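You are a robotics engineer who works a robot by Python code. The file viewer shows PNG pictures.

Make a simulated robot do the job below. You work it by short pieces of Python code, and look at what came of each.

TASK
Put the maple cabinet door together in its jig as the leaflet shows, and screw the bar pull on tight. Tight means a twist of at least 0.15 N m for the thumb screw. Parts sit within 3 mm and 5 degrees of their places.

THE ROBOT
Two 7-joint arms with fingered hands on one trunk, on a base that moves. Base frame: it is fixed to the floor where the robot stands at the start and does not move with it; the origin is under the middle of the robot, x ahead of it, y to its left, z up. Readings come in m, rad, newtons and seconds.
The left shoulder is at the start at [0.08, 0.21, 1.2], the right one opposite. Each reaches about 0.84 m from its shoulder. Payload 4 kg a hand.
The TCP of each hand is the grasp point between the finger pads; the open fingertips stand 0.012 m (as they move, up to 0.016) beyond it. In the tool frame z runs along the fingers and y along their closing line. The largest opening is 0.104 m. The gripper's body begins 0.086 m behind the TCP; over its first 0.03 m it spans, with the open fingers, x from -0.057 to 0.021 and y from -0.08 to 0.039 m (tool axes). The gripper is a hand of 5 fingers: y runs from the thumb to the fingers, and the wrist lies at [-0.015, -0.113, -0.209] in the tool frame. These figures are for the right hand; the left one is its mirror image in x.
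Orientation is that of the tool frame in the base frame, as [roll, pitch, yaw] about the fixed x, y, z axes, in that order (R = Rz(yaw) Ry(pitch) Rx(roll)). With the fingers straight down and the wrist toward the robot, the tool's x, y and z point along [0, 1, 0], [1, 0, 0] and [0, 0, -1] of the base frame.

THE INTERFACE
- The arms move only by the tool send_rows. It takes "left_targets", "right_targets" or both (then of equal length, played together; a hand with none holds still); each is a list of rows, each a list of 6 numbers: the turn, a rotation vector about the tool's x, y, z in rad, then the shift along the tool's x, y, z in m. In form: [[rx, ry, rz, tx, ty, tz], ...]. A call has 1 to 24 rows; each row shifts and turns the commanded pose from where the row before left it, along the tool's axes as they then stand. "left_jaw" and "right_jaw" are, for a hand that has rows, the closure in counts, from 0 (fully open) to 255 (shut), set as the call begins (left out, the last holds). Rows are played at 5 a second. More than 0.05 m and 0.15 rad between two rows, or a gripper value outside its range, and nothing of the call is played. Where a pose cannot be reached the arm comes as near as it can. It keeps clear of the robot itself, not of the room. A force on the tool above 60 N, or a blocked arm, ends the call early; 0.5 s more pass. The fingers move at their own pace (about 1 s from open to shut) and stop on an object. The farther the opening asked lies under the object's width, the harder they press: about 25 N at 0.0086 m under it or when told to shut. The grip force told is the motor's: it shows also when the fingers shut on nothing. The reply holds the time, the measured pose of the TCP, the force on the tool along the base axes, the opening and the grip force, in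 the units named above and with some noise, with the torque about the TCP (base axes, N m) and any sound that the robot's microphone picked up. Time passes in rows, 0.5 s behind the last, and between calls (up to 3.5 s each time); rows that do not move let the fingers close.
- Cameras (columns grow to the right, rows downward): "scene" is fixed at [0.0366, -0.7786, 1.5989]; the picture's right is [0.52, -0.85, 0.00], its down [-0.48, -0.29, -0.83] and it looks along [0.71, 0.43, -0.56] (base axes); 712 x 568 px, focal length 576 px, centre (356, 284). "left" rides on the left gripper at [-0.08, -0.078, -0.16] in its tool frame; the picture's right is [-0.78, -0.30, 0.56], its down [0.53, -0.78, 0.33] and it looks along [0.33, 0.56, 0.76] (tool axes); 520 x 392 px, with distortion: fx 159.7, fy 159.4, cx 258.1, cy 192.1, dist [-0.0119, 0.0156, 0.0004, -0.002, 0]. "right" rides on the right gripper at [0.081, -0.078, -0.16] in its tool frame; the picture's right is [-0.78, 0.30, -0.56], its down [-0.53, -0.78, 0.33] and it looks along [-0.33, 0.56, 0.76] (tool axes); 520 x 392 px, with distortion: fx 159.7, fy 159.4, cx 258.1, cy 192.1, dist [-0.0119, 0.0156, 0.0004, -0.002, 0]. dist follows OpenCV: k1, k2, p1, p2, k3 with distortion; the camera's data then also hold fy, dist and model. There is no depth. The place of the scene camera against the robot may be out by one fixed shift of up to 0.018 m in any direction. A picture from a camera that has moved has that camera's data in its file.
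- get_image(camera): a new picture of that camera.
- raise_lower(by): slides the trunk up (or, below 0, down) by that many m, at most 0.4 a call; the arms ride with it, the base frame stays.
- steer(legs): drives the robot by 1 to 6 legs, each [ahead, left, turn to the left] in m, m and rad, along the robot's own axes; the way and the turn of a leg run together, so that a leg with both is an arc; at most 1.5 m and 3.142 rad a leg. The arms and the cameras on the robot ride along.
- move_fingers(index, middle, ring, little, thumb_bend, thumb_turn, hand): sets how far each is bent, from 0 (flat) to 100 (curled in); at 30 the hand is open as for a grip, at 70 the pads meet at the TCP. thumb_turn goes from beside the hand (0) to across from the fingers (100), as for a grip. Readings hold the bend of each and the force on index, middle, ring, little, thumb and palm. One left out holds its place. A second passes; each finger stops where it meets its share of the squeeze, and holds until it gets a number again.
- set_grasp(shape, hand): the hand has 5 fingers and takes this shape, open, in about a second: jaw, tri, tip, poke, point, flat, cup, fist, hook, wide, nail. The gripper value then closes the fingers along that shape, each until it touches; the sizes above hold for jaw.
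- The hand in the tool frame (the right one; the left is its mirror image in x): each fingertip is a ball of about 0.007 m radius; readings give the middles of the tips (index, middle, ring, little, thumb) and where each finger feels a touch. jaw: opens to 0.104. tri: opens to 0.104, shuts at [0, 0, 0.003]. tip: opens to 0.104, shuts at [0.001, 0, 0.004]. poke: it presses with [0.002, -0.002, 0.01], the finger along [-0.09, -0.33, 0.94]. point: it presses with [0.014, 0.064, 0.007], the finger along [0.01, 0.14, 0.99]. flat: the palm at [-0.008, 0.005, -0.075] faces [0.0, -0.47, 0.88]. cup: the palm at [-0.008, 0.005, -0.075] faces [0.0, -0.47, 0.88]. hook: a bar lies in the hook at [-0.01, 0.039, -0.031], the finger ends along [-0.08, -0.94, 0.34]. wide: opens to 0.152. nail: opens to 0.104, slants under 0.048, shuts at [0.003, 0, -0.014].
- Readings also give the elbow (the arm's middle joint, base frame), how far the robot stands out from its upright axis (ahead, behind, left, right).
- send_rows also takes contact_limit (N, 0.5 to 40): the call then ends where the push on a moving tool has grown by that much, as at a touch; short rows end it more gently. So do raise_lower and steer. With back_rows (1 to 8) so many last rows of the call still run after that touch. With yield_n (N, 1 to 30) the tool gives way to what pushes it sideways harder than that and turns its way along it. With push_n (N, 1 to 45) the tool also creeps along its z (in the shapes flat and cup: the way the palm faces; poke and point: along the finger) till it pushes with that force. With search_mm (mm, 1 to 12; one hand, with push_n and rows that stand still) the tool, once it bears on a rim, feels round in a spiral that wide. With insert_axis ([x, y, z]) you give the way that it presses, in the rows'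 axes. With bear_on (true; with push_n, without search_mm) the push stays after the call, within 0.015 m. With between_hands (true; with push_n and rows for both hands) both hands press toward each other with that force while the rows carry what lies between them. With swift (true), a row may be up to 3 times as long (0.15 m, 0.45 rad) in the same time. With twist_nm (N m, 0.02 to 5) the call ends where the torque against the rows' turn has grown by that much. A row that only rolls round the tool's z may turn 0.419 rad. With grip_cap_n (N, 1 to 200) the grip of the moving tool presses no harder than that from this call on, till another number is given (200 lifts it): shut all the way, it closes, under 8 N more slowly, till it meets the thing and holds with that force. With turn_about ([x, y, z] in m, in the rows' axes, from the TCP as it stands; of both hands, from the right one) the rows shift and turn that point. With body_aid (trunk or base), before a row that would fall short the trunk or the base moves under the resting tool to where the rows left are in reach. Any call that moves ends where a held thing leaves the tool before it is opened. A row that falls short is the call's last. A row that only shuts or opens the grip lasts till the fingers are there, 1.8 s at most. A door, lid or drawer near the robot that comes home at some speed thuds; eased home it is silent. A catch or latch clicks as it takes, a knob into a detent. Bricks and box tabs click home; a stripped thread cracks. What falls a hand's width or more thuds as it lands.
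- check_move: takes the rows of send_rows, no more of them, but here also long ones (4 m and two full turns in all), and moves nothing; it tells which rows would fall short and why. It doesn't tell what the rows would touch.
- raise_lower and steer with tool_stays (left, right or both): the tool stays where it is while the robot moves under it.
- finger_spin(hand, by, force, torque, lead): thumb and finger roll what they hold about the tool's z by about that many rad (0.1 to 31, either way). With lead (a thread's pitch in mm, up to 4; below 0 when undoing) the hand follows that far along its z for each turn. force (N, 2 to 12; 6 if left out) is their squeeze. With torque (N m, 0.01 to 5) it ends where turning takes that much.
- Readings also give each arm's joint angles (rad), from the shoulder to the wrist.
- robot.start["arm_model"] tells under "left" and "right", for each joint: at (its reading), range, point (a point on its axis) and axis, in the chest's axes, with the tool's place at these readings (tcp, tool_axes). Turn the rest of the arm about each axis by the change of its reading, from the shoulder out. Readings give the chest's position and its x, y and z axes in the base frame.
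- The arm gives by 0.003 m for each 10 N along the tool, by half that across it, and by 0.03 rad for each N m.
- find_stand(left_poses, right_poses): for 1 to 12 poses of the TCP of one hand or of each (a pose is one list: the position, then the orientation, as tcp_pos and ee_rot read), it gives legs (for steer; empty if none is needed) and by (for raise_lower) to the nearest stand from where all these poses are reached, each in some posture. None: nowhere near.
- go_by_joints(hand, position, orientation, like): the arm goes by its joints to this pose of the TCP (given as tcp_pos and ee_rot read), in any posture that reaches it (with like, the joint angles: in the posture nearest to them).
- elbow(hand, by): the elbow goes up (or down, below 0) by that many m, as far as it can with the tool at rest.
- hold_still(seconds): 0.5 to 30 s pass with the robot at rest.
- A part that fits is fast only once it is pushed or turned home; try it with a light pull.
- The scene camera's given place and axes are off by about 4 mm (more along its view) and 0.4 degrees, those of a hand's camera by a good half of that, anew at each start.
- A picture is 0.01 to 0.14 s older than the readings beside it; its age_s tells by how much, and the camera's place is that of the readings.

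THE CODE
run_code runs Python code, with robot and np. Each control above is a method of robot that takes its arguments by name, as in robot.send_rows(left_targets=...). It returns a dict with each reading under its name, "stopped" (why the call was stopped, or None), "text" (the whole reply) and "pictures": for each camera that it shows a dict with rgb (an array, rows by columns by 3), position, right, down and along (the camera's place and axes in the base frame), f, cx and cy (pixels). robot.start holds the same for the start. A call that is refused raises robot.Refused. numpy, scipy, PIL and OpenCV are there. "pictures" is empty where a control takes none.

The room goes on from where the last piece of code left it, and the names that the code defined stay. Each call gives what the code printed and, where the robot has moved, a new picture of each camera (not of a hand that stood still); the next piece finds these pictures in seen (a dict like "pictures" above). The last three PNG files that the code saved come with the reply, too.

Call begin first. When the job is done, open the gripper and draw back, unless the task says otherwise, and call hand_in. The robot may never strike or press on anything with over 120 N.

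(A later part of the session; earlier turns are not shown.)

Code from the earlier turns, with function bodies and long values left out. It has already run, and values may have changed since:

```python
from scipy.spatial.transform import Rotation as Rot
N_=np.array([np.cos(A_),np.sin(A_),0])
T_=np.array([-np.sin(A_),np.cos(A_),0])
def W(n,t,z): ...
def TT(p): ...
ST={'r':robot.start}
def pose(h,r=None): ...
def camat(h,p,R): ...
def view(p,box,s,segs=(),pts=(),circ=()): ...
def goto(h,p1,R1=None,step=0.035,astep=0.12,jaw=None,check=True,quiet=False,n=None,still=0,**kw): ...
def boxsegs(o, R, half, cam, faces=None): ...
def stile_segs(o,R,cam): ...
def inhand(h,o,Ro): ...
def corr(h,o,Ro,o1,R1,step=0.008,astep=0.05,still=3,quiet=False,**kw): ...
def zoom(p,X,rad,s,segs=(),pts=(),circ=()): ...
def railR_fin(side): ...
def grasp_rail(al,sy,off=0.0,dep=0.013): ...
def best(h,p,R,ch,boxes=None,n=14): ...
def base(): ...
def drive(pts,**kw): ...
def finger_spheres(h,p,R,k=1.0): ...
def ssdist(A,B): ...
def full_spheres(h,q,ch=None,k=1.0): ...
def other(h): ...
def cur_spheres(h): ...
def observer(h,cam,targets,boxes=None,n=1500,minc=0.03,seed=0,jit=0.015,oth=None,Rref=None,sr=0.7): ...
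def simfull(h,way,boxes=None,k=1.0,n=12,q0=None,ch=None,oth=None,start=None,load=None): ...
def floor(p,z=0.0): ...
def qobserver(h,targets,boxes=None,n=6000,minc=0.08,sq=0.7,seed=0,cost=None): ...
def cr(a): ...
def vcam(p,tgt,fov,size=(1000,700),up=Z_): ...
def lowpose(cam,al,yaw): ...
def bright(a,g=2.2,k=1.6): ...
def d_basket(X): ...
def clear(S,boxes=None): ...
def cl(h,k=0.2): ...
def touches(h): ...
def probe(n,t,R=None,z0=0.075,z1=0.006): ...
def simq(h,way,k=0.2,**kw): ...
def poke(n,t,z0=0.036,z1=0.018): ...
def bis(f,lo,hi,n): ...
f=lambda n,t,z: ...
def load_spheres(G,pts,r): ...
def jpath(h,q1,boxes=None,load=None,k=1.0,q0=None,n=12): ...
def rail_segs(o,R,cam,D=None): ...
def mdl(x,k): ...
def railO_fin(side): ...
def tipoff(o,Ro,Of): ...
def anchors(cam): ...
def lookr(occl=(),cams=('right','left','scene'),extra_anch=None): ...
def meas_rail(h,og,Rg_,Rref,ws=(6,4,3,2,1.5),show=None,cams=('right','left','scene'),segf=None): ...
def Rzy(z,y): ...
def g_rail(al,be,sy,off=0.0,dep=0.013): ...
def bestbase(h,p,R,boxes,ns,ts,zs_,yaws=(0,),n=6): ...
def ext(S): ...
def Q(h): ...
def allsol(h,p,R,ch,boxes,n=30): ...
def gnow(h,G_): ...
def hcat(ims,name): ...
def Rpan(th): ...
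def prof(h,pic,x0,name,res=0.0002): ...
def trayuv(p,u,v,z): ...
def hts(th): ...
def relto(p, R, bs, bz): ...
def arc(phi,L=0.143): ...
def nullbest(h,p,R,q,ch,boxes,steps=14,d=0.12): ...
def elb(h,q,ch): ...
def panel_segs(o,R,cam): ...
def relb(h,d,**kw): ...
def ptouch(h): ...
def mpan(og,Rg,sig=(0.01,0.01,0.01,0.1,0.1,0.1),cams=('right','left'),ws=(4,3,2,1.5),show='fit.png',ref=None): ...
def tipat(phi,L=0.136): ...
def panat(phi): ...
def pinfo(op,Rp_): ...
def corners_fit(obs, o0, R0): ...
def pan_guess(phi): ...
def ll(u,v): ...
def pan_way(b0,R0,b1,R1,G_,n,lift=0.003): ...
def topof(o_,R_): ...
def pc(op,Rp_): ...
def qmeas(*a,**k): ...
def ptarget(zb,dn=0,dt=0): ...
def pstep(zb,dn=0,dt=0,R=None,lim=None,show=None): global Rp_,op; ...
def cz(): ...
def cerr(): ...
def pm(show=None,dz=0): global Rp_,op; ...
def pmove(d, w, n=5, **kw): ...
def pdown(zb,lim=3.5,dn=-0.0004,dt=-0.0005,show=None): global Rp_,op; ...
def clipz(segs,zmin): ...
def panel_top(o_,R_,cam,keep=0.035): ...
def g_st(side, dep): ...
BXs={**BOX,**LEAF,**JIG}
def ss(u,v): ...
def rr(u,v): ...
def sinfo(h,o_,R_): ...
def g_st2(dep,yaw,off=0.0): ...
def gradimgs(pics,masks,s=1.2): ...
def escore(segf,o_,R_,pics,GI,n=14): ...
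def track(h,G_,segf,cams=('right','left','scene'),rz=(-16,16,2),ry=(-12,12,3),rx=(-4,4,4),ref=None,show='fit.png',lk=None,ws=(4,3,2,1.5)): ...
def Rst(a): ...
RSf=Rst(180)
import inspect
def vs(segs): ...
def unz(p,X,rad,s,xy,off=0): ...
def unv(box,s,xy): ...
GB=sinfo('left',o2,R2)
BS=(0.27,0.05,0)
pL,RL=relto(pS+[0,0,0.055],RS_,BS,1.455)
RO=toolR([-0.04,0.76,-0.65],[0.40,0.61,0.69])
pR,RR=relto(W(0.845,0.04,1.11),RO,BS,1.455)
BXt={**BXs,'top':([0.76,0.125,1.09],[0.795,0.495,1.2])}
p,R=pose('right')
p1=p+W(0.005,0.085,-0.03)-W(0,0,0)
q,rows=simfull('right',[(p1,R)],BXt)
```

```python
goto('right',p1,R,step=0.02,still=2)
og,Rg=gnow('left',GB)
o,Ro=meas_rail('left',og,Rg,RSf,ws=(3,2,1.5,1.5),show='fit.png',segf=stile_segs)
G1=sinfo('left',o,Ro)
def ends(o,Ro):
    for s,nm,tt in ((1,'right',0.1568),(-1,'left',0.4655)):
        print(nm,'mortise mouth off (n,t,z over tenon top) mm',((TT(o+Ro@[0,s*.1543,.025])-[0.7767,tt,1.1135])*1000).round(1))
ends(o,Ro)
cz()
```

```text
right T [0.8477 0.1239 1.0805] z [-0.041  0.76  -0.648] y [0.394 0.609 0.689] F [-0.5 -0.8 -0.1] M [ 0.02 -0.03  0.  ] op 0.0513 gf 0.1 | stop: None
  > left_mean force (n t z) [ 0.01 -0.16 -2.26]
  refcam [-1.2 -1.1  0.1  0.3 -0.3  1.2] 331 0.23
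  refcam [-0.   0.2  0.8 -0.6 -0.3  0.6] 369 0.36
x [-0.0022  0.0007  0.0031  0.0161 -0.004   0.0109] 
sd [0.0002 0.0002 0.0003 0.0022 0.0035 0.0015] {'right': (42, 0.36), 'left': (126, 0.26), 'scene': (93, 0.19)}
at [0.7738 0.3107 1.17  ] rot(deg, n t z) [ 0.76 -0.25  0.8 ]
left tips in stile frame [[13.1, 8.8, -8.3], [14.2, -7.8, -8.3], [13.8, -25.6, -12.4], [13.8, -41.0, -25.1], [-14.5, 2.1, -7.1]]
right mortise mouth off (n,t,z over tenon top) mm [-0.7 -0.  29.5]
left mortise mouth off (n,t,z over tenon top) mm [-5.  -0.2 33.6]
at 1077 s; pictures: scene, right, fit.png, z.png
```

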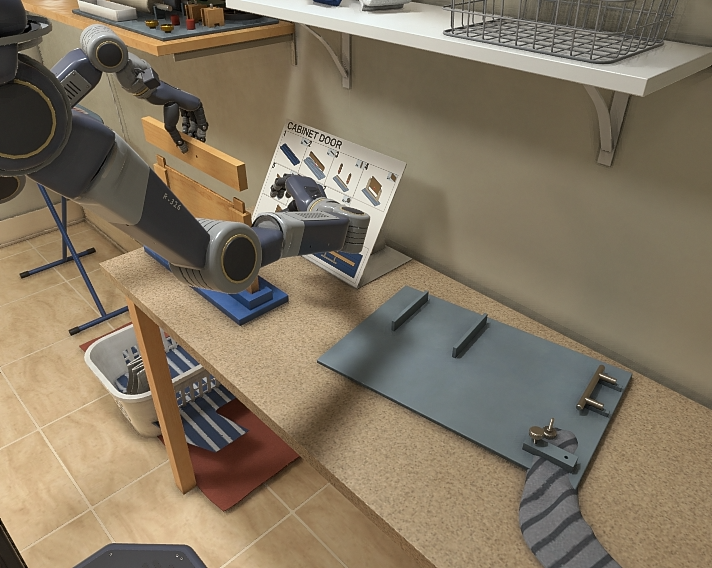

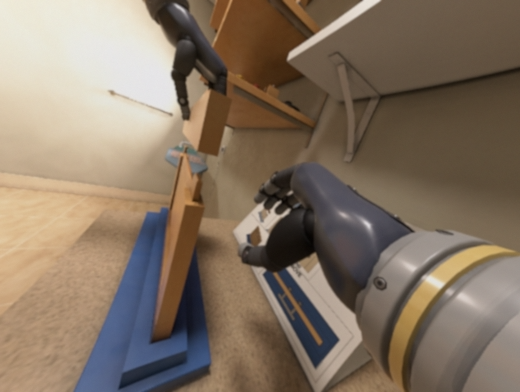

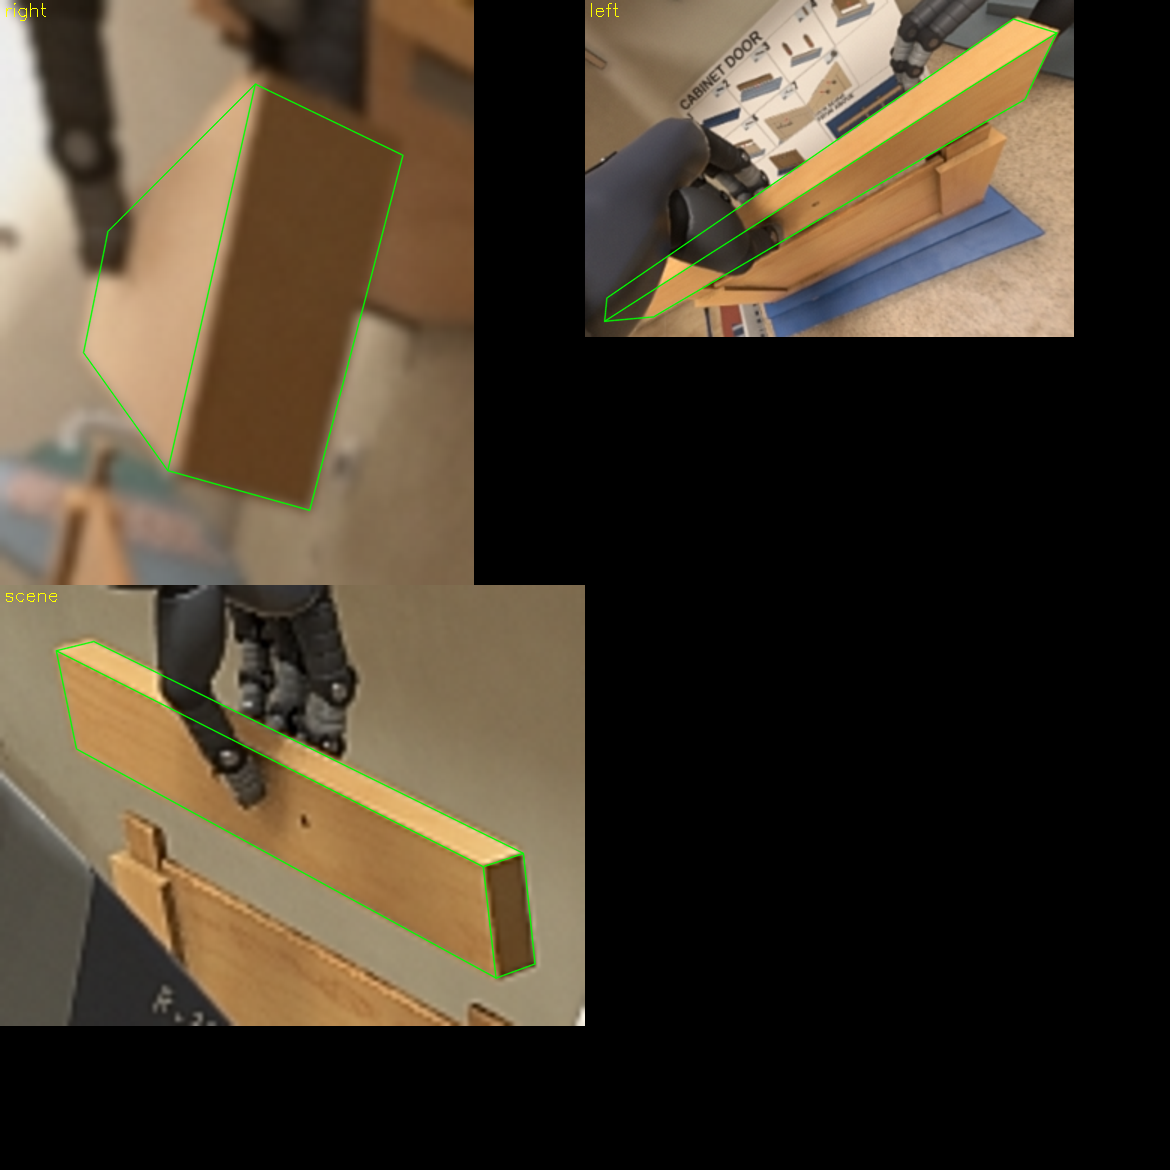

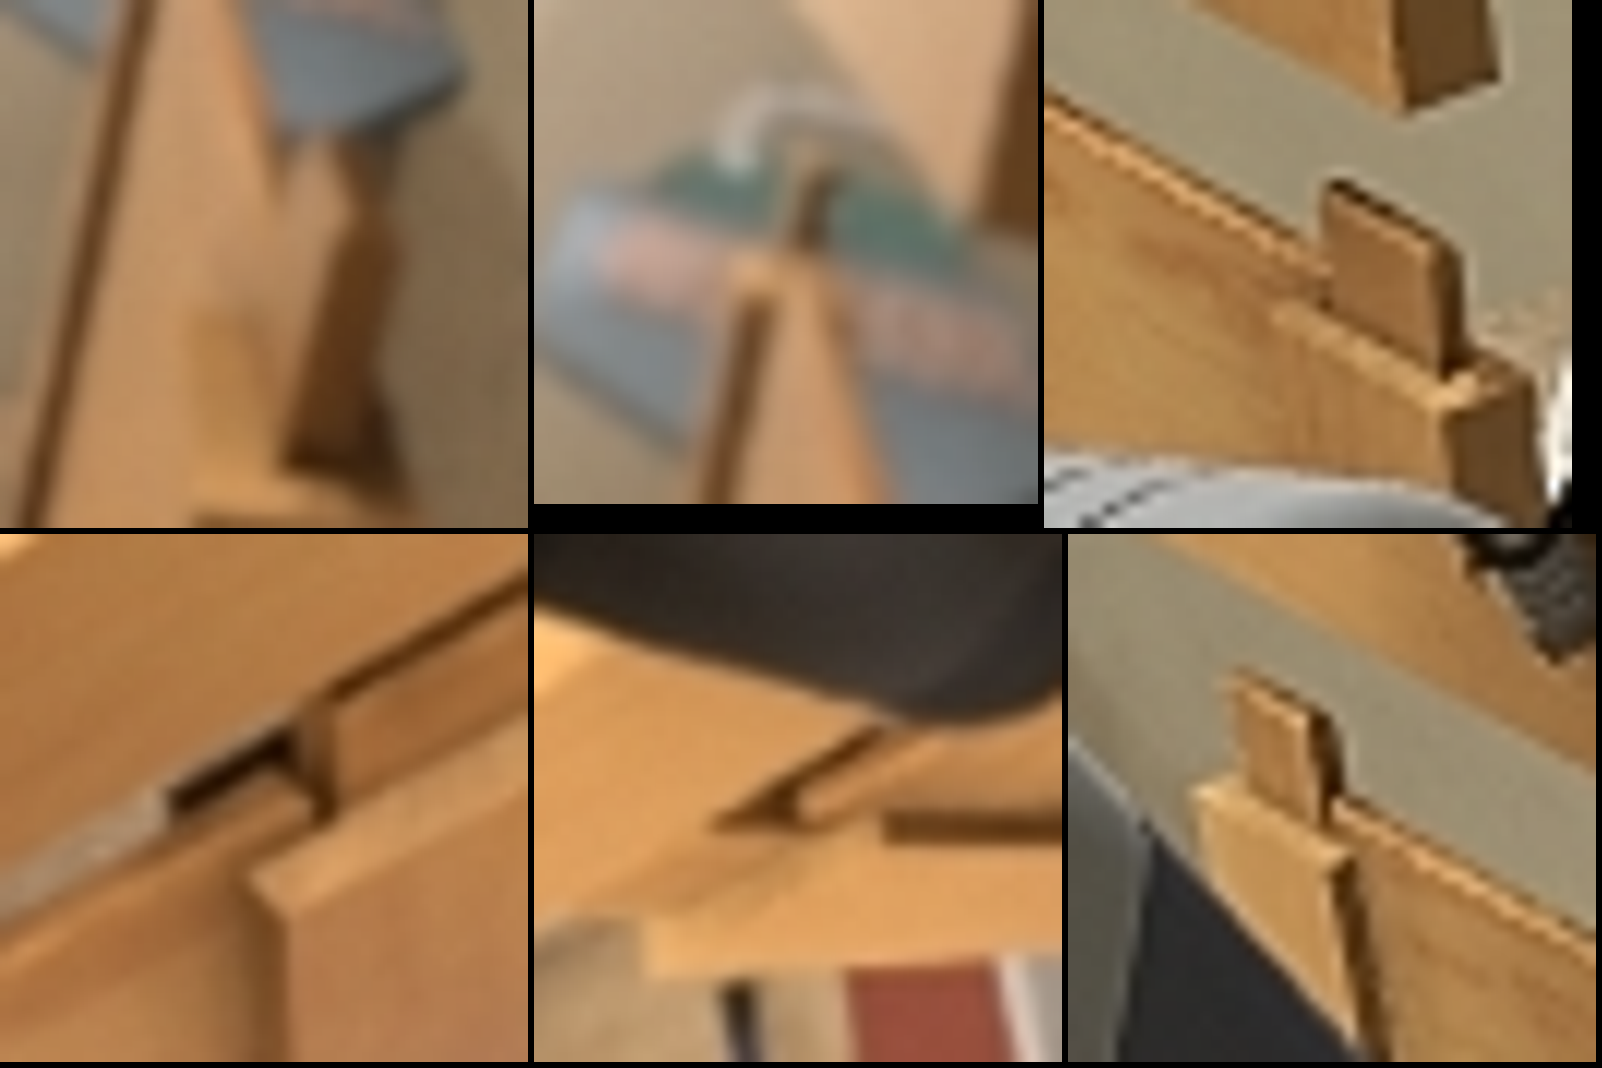

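```python
o1_=W(0.7767,0.3111,1.1135+0.025+0.006)
corr('left',o,Ro,o1_,RSf,step=0.005,astep=0.004,still=4)
og,Rg=gnow('left',G1)
o,Ro=meas_rail('left',og,Rg,RSf,ws=(3,2,1.5,1.5),show='fit.png',segf=stile_segs)
G1=sinfo('left',o,Ro); ends(o,Ro)
P=ST['pics']
def doorsegs(cam):
    S=[]
    for tt in (0.1568,0.4655):
        S+=vs(boxsegs(W(0.7767,tt,1.011),RSf,[.01,.025,.0785],cam))
        S+=vs(boxsegs(W(0.7767,tt,1.1015),RSf,[.003,.016,.012],cam))
    return S
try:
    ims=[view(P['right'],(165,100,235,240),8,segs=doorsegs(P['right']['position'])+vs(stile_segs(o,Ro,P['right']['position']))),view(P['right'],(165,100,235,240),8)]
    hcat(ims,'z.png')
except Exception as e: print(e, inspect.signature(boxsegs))
```

```text
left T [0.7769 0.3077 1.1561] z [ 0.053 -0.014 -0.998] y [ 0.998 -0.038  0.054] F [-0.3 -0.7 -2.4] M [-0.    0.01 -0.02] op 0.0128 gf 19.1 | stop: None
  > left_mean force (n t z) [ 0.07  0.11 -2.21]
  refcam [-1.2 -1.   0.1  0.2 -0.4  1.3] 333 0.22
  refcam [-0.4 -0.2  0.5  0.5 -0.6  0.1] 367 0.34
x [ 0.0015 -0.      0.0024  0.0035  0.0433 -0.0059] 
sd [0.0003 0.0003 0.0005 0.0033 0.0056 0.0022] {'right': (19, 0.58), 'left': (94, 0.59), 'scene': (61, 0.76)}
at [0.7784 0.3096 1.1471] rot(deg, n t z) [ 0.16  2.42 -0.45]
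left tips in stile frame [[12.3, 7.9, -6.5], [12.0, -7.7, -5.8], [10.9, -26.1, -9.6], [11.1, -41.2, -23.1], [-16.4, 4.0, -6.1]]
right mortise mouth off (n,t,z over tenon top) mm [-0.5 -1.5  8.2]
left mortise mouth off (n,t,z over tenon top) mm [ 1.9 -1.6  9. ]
at 1080 s; pictures: scene, left, fit.png, z.png
```

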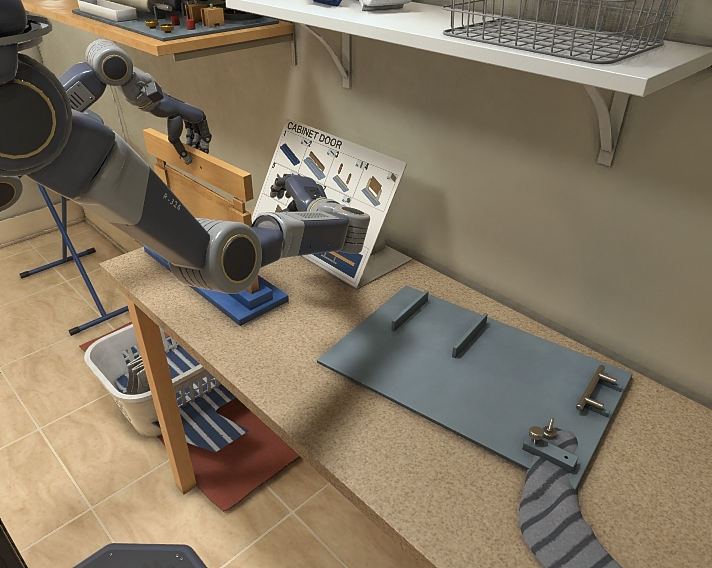

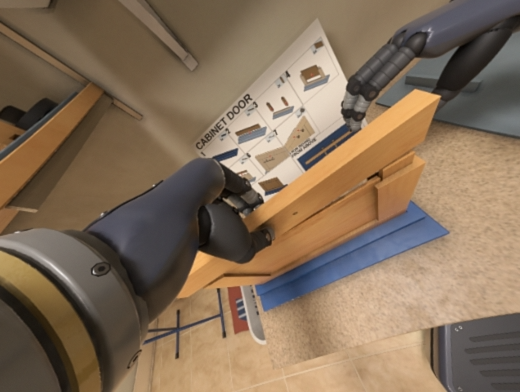

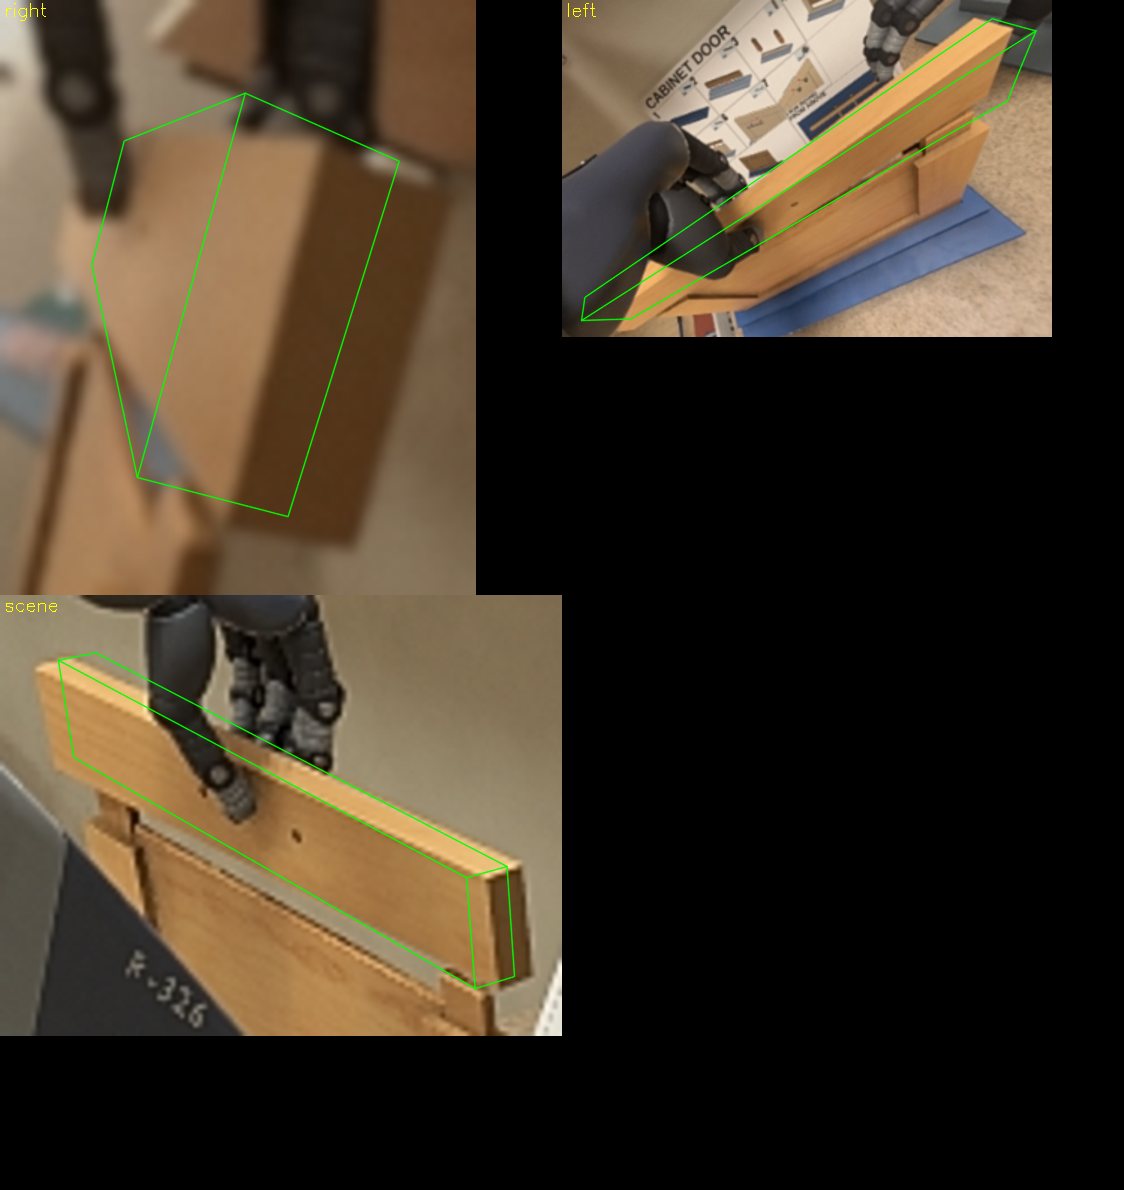

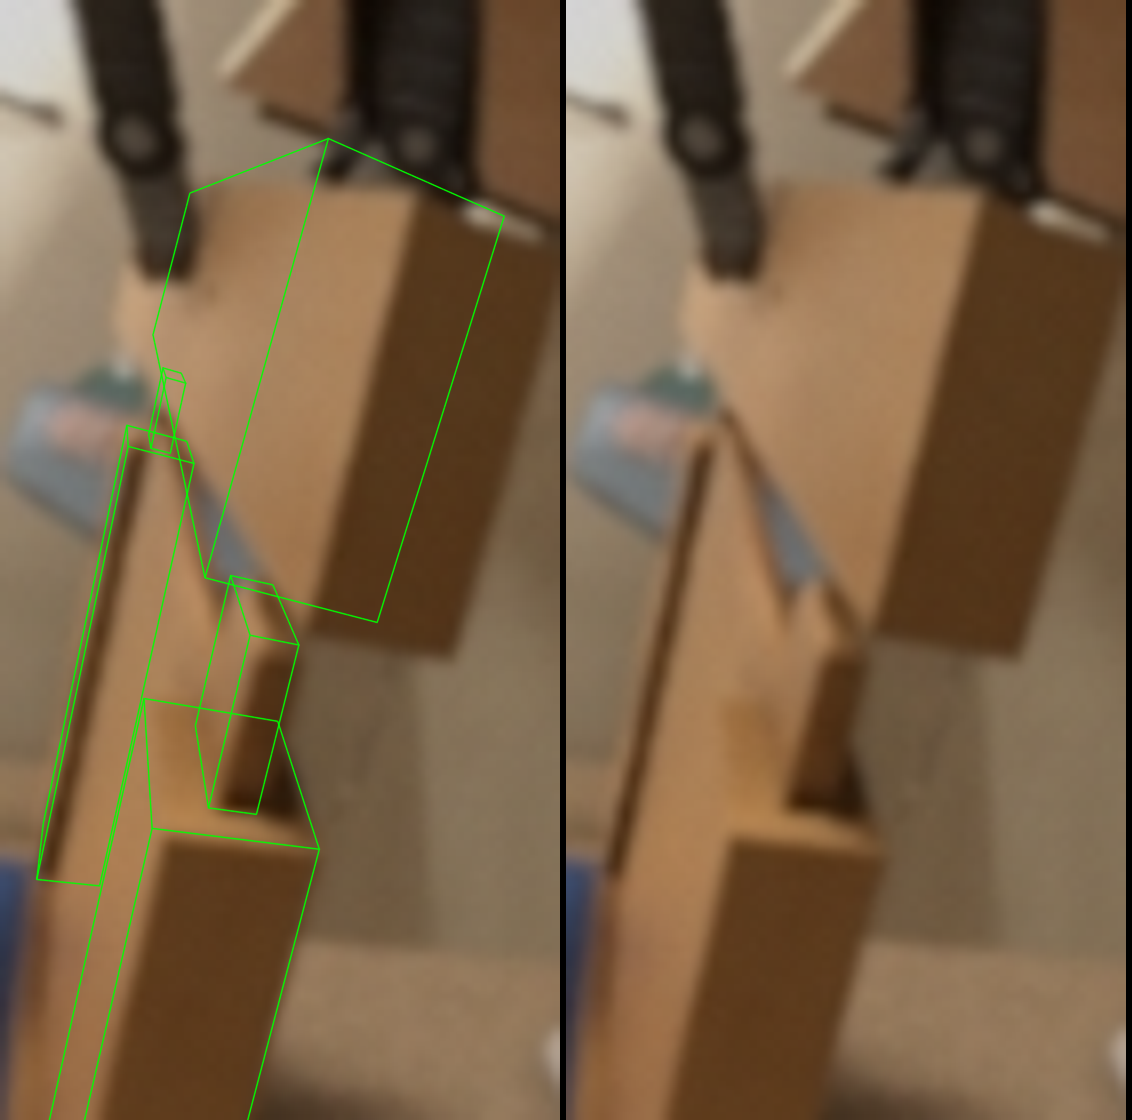

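```python
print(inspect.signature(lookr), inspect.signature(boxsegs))
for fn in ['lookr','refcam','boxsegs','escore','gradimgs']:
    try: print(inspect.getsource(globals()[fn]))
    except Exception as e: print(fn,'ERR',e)
o,Ro=track('left',G1,stile_segs,rz=(-8,8,1),ry=(-3,3,1.5),rx=(-2,2,2),ref=RSf,lk=lambda: lookr([(og,Rg,[.025,.19,.03])]))
G1=sinfo('left',o,Ro); ends(o,Ro)
```

```text
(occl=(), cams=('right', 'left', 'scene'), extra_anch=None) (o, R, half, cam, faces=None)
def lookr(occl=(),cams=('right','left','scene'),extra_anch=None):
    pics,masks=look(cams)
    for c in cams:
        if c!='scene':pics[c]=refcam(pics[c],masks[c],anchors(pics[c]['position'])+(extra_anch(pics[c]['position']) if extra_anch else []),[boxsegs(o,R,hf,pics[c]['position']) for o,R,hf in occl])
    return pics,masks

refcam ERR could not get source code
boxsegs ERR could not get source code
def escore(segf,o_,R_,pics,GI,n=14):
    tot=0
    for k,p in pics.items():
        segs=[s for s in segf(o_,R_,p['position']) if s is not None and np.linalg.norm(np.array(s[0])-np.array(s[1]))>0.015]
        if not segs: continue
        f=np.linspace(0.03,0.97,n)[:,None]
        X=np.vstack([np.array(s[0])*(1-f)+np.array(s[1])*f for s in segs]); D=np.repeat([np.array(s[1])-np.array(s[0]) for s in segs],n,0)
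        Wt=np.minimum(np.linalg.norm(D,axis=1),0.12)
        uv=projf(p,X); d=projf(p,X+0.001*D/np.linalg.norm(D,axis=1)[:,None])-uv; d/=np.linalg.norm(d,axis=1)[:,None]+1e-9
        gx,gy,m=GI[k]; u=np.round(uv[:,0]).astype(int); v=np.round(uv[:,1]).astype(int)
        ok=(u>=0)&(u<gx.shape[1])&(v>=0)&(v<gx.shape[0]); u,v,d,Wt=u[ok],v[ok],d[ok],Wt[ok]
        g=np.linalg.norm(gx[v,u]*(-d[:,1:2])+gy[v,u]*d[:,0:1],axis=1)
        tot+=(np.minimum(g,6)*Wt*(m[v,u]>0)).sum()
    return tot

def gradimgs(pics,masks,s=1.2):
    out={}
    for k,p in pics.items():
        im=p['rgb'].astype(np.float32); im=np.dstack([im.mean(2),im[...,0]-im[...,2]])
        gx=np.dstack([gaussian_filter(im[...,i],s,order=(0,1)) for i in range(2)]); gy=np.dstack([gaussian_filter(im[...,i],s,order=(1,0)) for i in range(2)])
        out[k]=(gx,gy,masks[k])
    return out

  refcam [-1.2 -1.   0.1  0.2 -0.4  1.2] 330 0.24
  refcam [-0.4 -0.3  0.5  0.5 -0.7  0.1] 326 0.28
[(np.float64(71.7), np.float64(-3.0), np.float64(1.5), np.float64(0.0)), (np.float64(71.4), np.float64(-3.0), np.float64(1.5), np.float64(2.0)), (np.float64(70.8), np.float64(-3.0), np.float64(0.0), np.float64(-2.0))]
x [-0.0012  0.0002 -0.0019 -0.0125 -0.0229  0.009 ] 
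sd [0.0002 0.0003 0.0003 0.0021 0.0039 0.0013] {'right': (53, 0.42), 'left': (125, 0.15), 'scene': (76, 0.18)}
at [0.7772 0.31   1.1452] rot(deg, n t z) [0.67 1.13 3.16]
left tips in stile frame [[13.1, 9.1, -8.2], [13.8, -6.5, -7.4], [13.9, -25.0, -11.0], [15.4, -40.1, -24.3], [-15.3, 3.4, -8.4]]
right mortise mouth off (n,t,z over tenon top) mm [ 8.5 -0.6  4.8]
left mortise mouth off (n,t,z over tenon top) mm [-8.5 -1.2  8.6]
at 1080 s; pictures: fit.png
```

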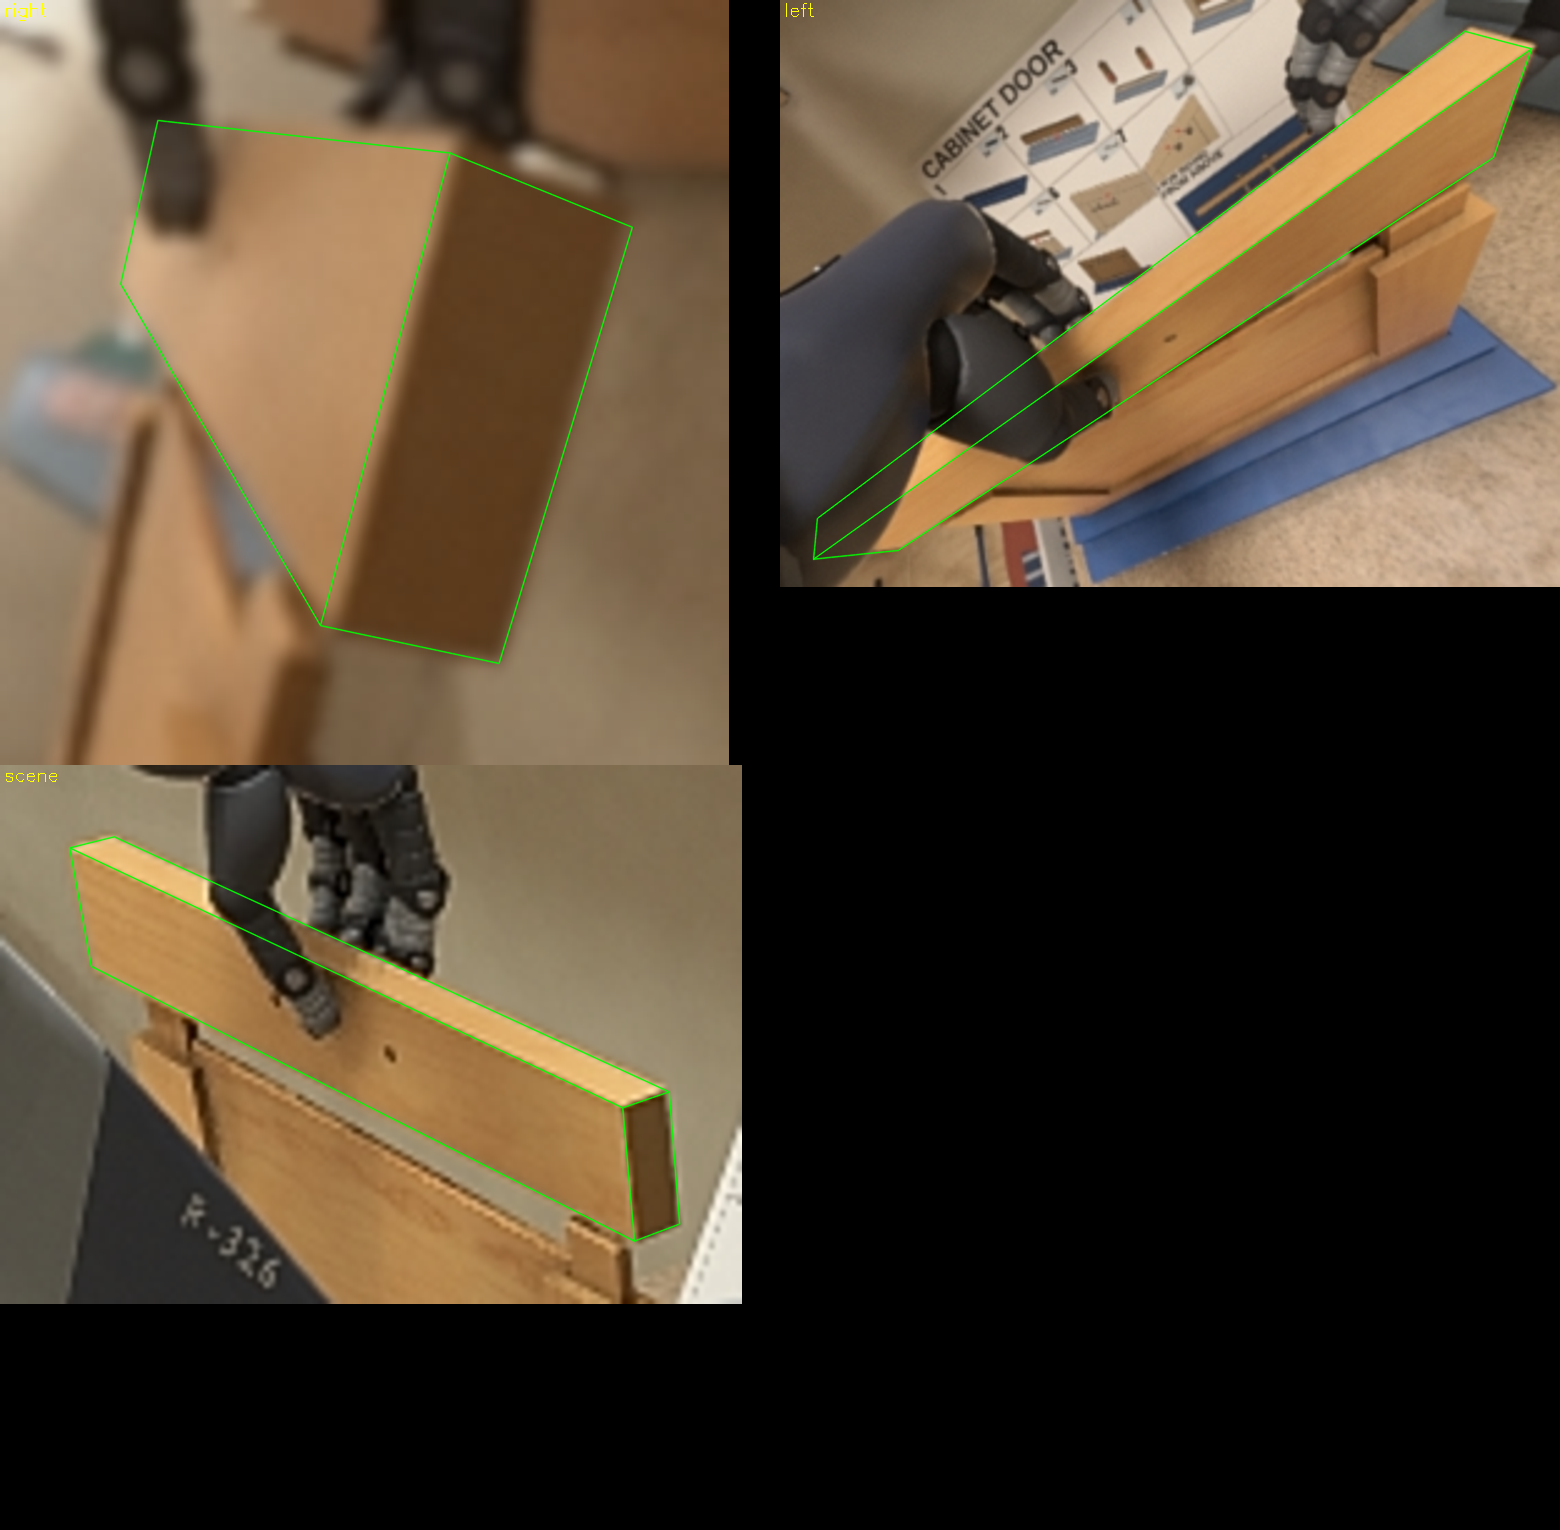

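```python
def xanch(cam):
    S=[]
    tr0,tr1=0.1568-.025,0.1568+.025; n0,n1=0.7667,0.7867; tl0,tl1=0.4655-.025,0.4655+.025
    S+=[(W(n0,tr0,0.94),W(n0,tr0,1.085))]
    if TT(cam)[1]<0.12:
        S+=[(W(n1,tr0,0.94),W(n1,tr0,1.085)),(W(n0+.002,tr0,1.0895),W(n1-.002,tr0,1.0895)),(W(n0,tl0,0.96),W(n0,tl0,1.08))]
    else:
        S+=[(W(n0,tr1,0.94),W(n0,tr1,1.085)),(W(n0,tr0+.003,1.0895),W(n0,tr1-.003,1.0895))]
    return S
def mst(G_,wide=True,show='fit.png'):
    og,Rg=gnow('left',G_)
    lk=lambda: lookr([(og,Rg,[.025,.19,.03])],extra_anch=xanch)
    hold={}
    def lk2():
        hold['r']=lk(); return hold['r']
    o,Ro=track('left',G_,stile_segs,rz=(-7,7,0.7),ry=(-3,3,1.5),rx=(-2,2,2),ref=RSf,lk=lk2,show=show,ws=(3,2,1.5,1.5))
    ST['pics']=hold['r'][0]; ends(o,Ro); return o,Ro,inhand('left',o,Ro)
def rview(o,Ro):
    P=ST['pics']; A=W(0.777,0.14,1.12)
    ims=[zoom(P['right'],A,55,7,segs=doorsegs(P['right']['position'])+vs(stile_segs(o,Ro,P['right']['position']))),zoom(P['right'],A,55,7)]
    hcat(ims,'z2.png')
tilt=lambda deg: Rot.from_rotvec(N_*np.radians(deg)).as_matrix()@RSf
corr('left',o,Ro,W(0.7767,0.3111,1.1135+0.025+0.008),tilt(1.6),step=0.003,astep=0.01,still=4)
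o,Ro,G1=mst(G1); rview(o,Ro)
```

```text
left T [0.7774 0.3083 1.1578] z [ 0.069  0.004 -0.998] y [ 0.993 -0.093  0.069] F [ 0.4 -0.2 -1. ] M [-0.01 -0.04 -0.04] op 0.0123 gf 19.3 | stop: None
  > left_mean force (n t z) [-0.26  0.3  -2.51]
  refcam [-1.7 -1.1 -0.1  0.4  0.3  0.5] 408 0.23
  refcam [-0.1 -0.1  0.6 -0.4 -0.4 -0.3] 365 0.31
[(np.float64(80.1), np.float64(1.4000000000000021), np.float64(0.0), np.float64(-2.0)), (np.float64(79.0), np.float64(0.700000000000002), np.float64(0.0), np.float64(0.0)), (np.float64(79.0), np.float64(1.4000000000000021), np.float64(0.0), np.float64(0.0))]
x [-0.0012 -0.0008 -0.0009 -0.0026  0.0176  0.0119] 
sd [0.0002 0.0002 0.0004 0.0023 0.0031 0.0014] {'right': (44, 0.69), 'left': (158, 0.15), 'scene': (82, 0.19)}
at [0.7763 0.3094 1.1453] rot(deg, n t z) [ 1.64 -0.86 -0.63]
right mortise mouth off (n,t,z over tenon top) mm [-1.7 -0.9  2.4]
left mortise mouth off (n,t,z over tenon top) mm [ 1.6 -1.1 11.3]
at 1082 s; pictures: scene, left, fit.png, z2.png
```

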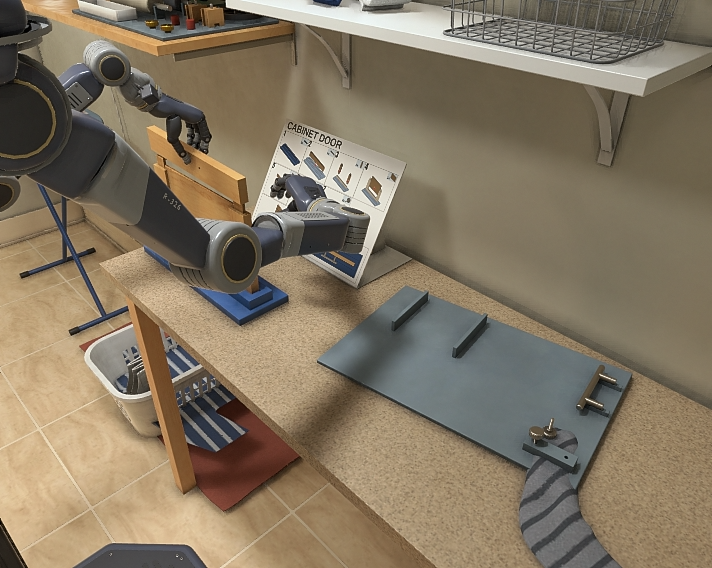

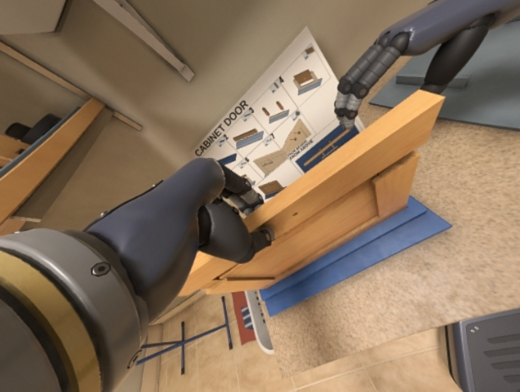

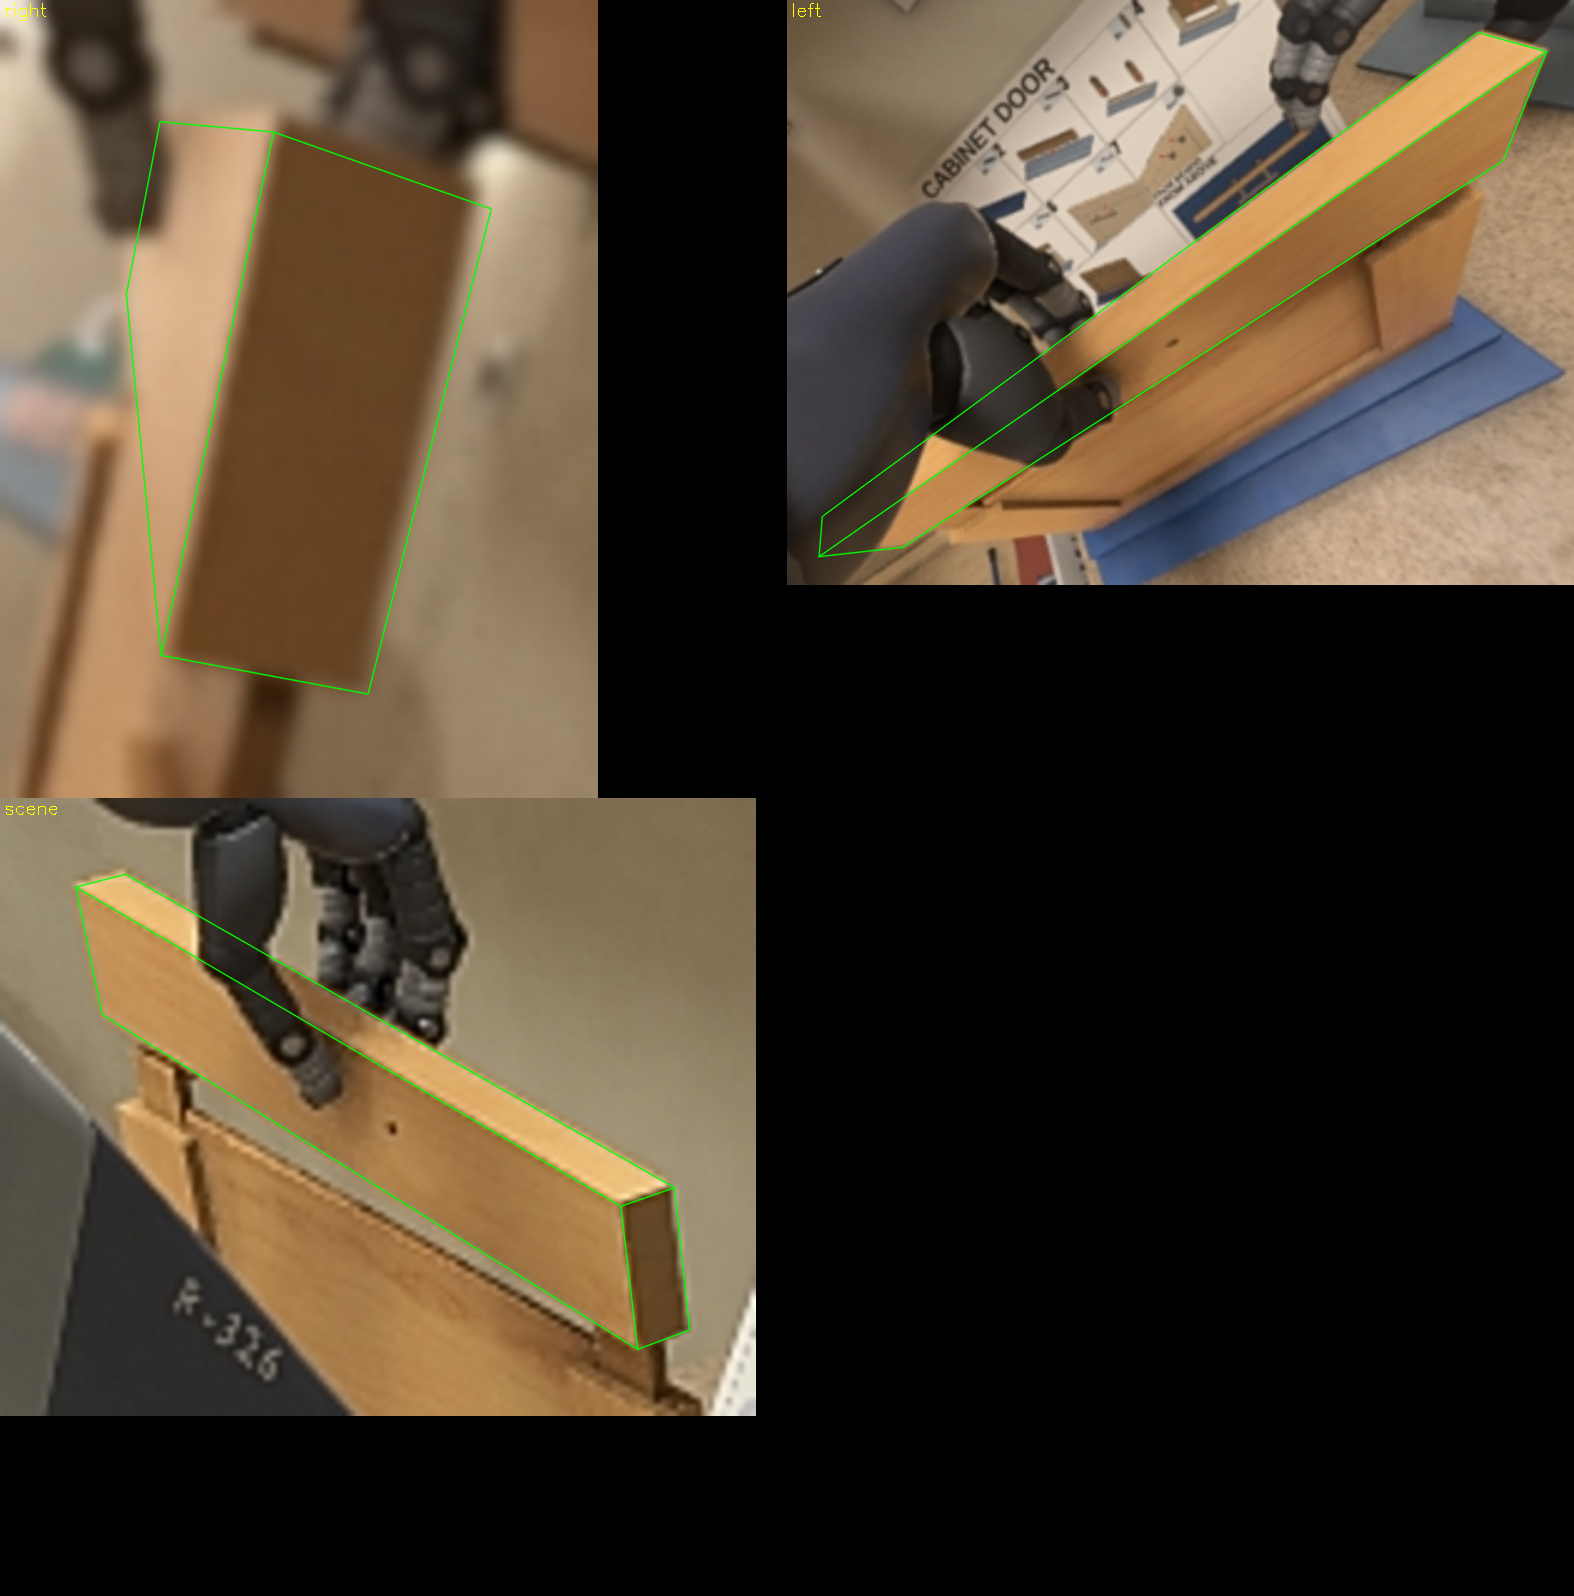

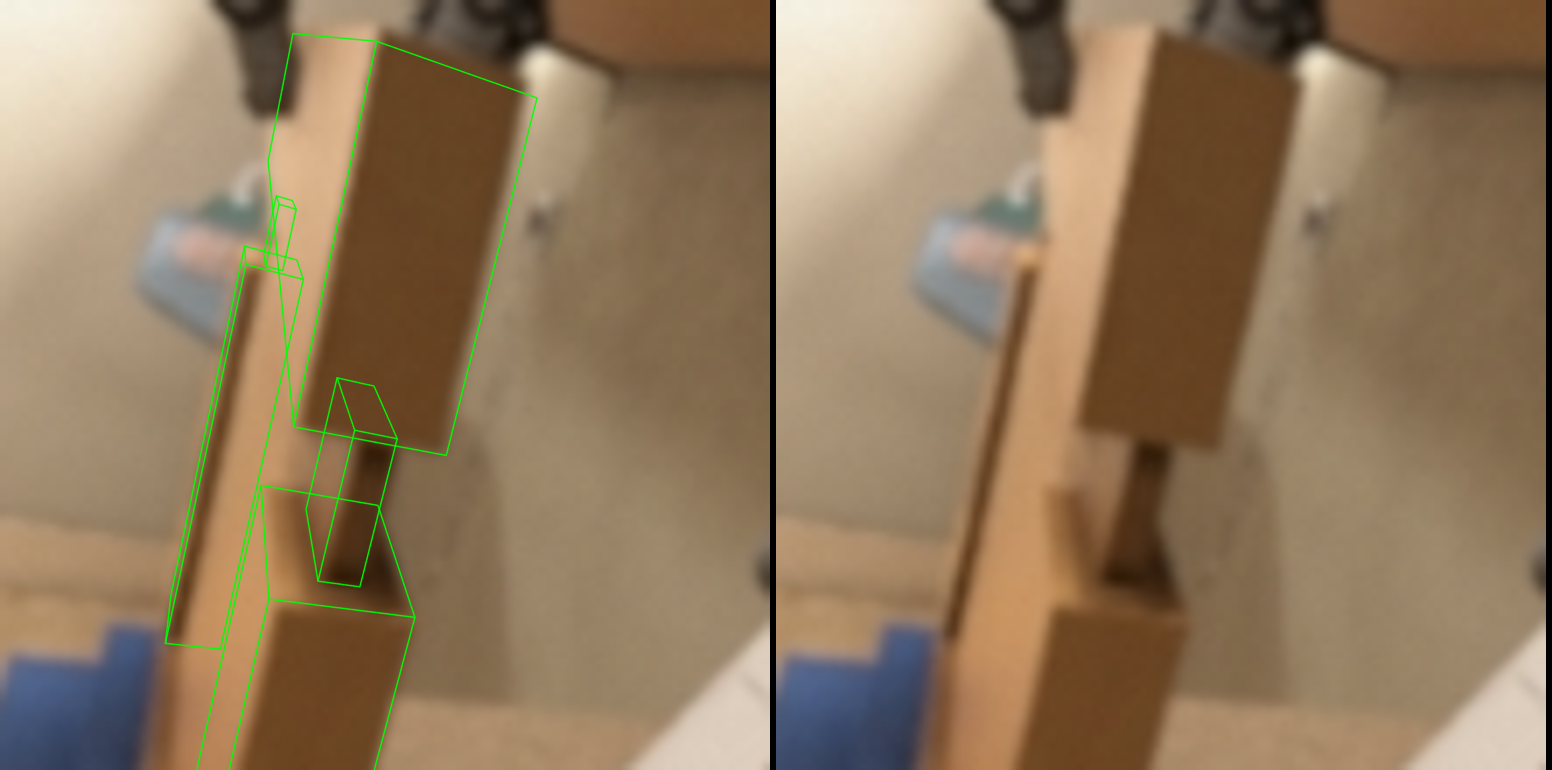

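```python
Rt=tilt(1.6)
o1_=W(0.7769,0.3105,1.1453)
corr('left',o,Ro,o1_,Rot.from_rotvec(T_*np.radians(-0.4)).as_matrix()@Rt,step=0.002,astep=0.005,still=3)
o,Ro,G1=mst(G1,show=None); rview(o,Ro)
```

```text
left T [0.7771 0.311  1.1568] z [ 0.062 -0.002 -0.998] y [ 0.995 -0.084  0.062] F [-0.1  0.2 -2.5] M [0.   0.   0.03] op 0.0123 gf 18.9 | stop: None
  > left_mean force (n t z) [-0.03 -0.14 -2.38]
  refcam [-1.7 -1.1 -0.1  0.4  0.3  0.5] 404 0.22
  refcam [-0.1 -0.4  0.5  0.1 -0.3 -0.1] 360 0.31
[(np.float64(76.7), np.float64(1.7763568394002505e-15), np.float64(0.0), np.float64(-2.0)), (np.float64(73.0), np.float64(1.7763568394002505e-15), np.float64(-1.5), np.float64(-2.0)), (np.float64(72.7), np.float64(-0.6999999999999984), np.float64(0.0), np.float64(0.0))]
x [ 0.0004 -0.0007  0.0011  0.0031  0.0308  0.    ] 
sd [0.0002 0.0002 0.0004 0.0022 0.0031 0.0014] {'right': (47, 0.56), 'left': (152, 0.2), 'scene': (89, 0.2)}
at [0.7774 0.3108 1.1462] rot(deg, n t z) [ 1.29 -0.64 -0.12]
right mortise mouth off (n,t,z over tenon top) mm [0.6 0.3 4.2]
left mortise mouth off (n,t,z over tenon top) mm [ 1.2  0.1 11.2]
at 1084 s; pictures: scene, z2.png
```

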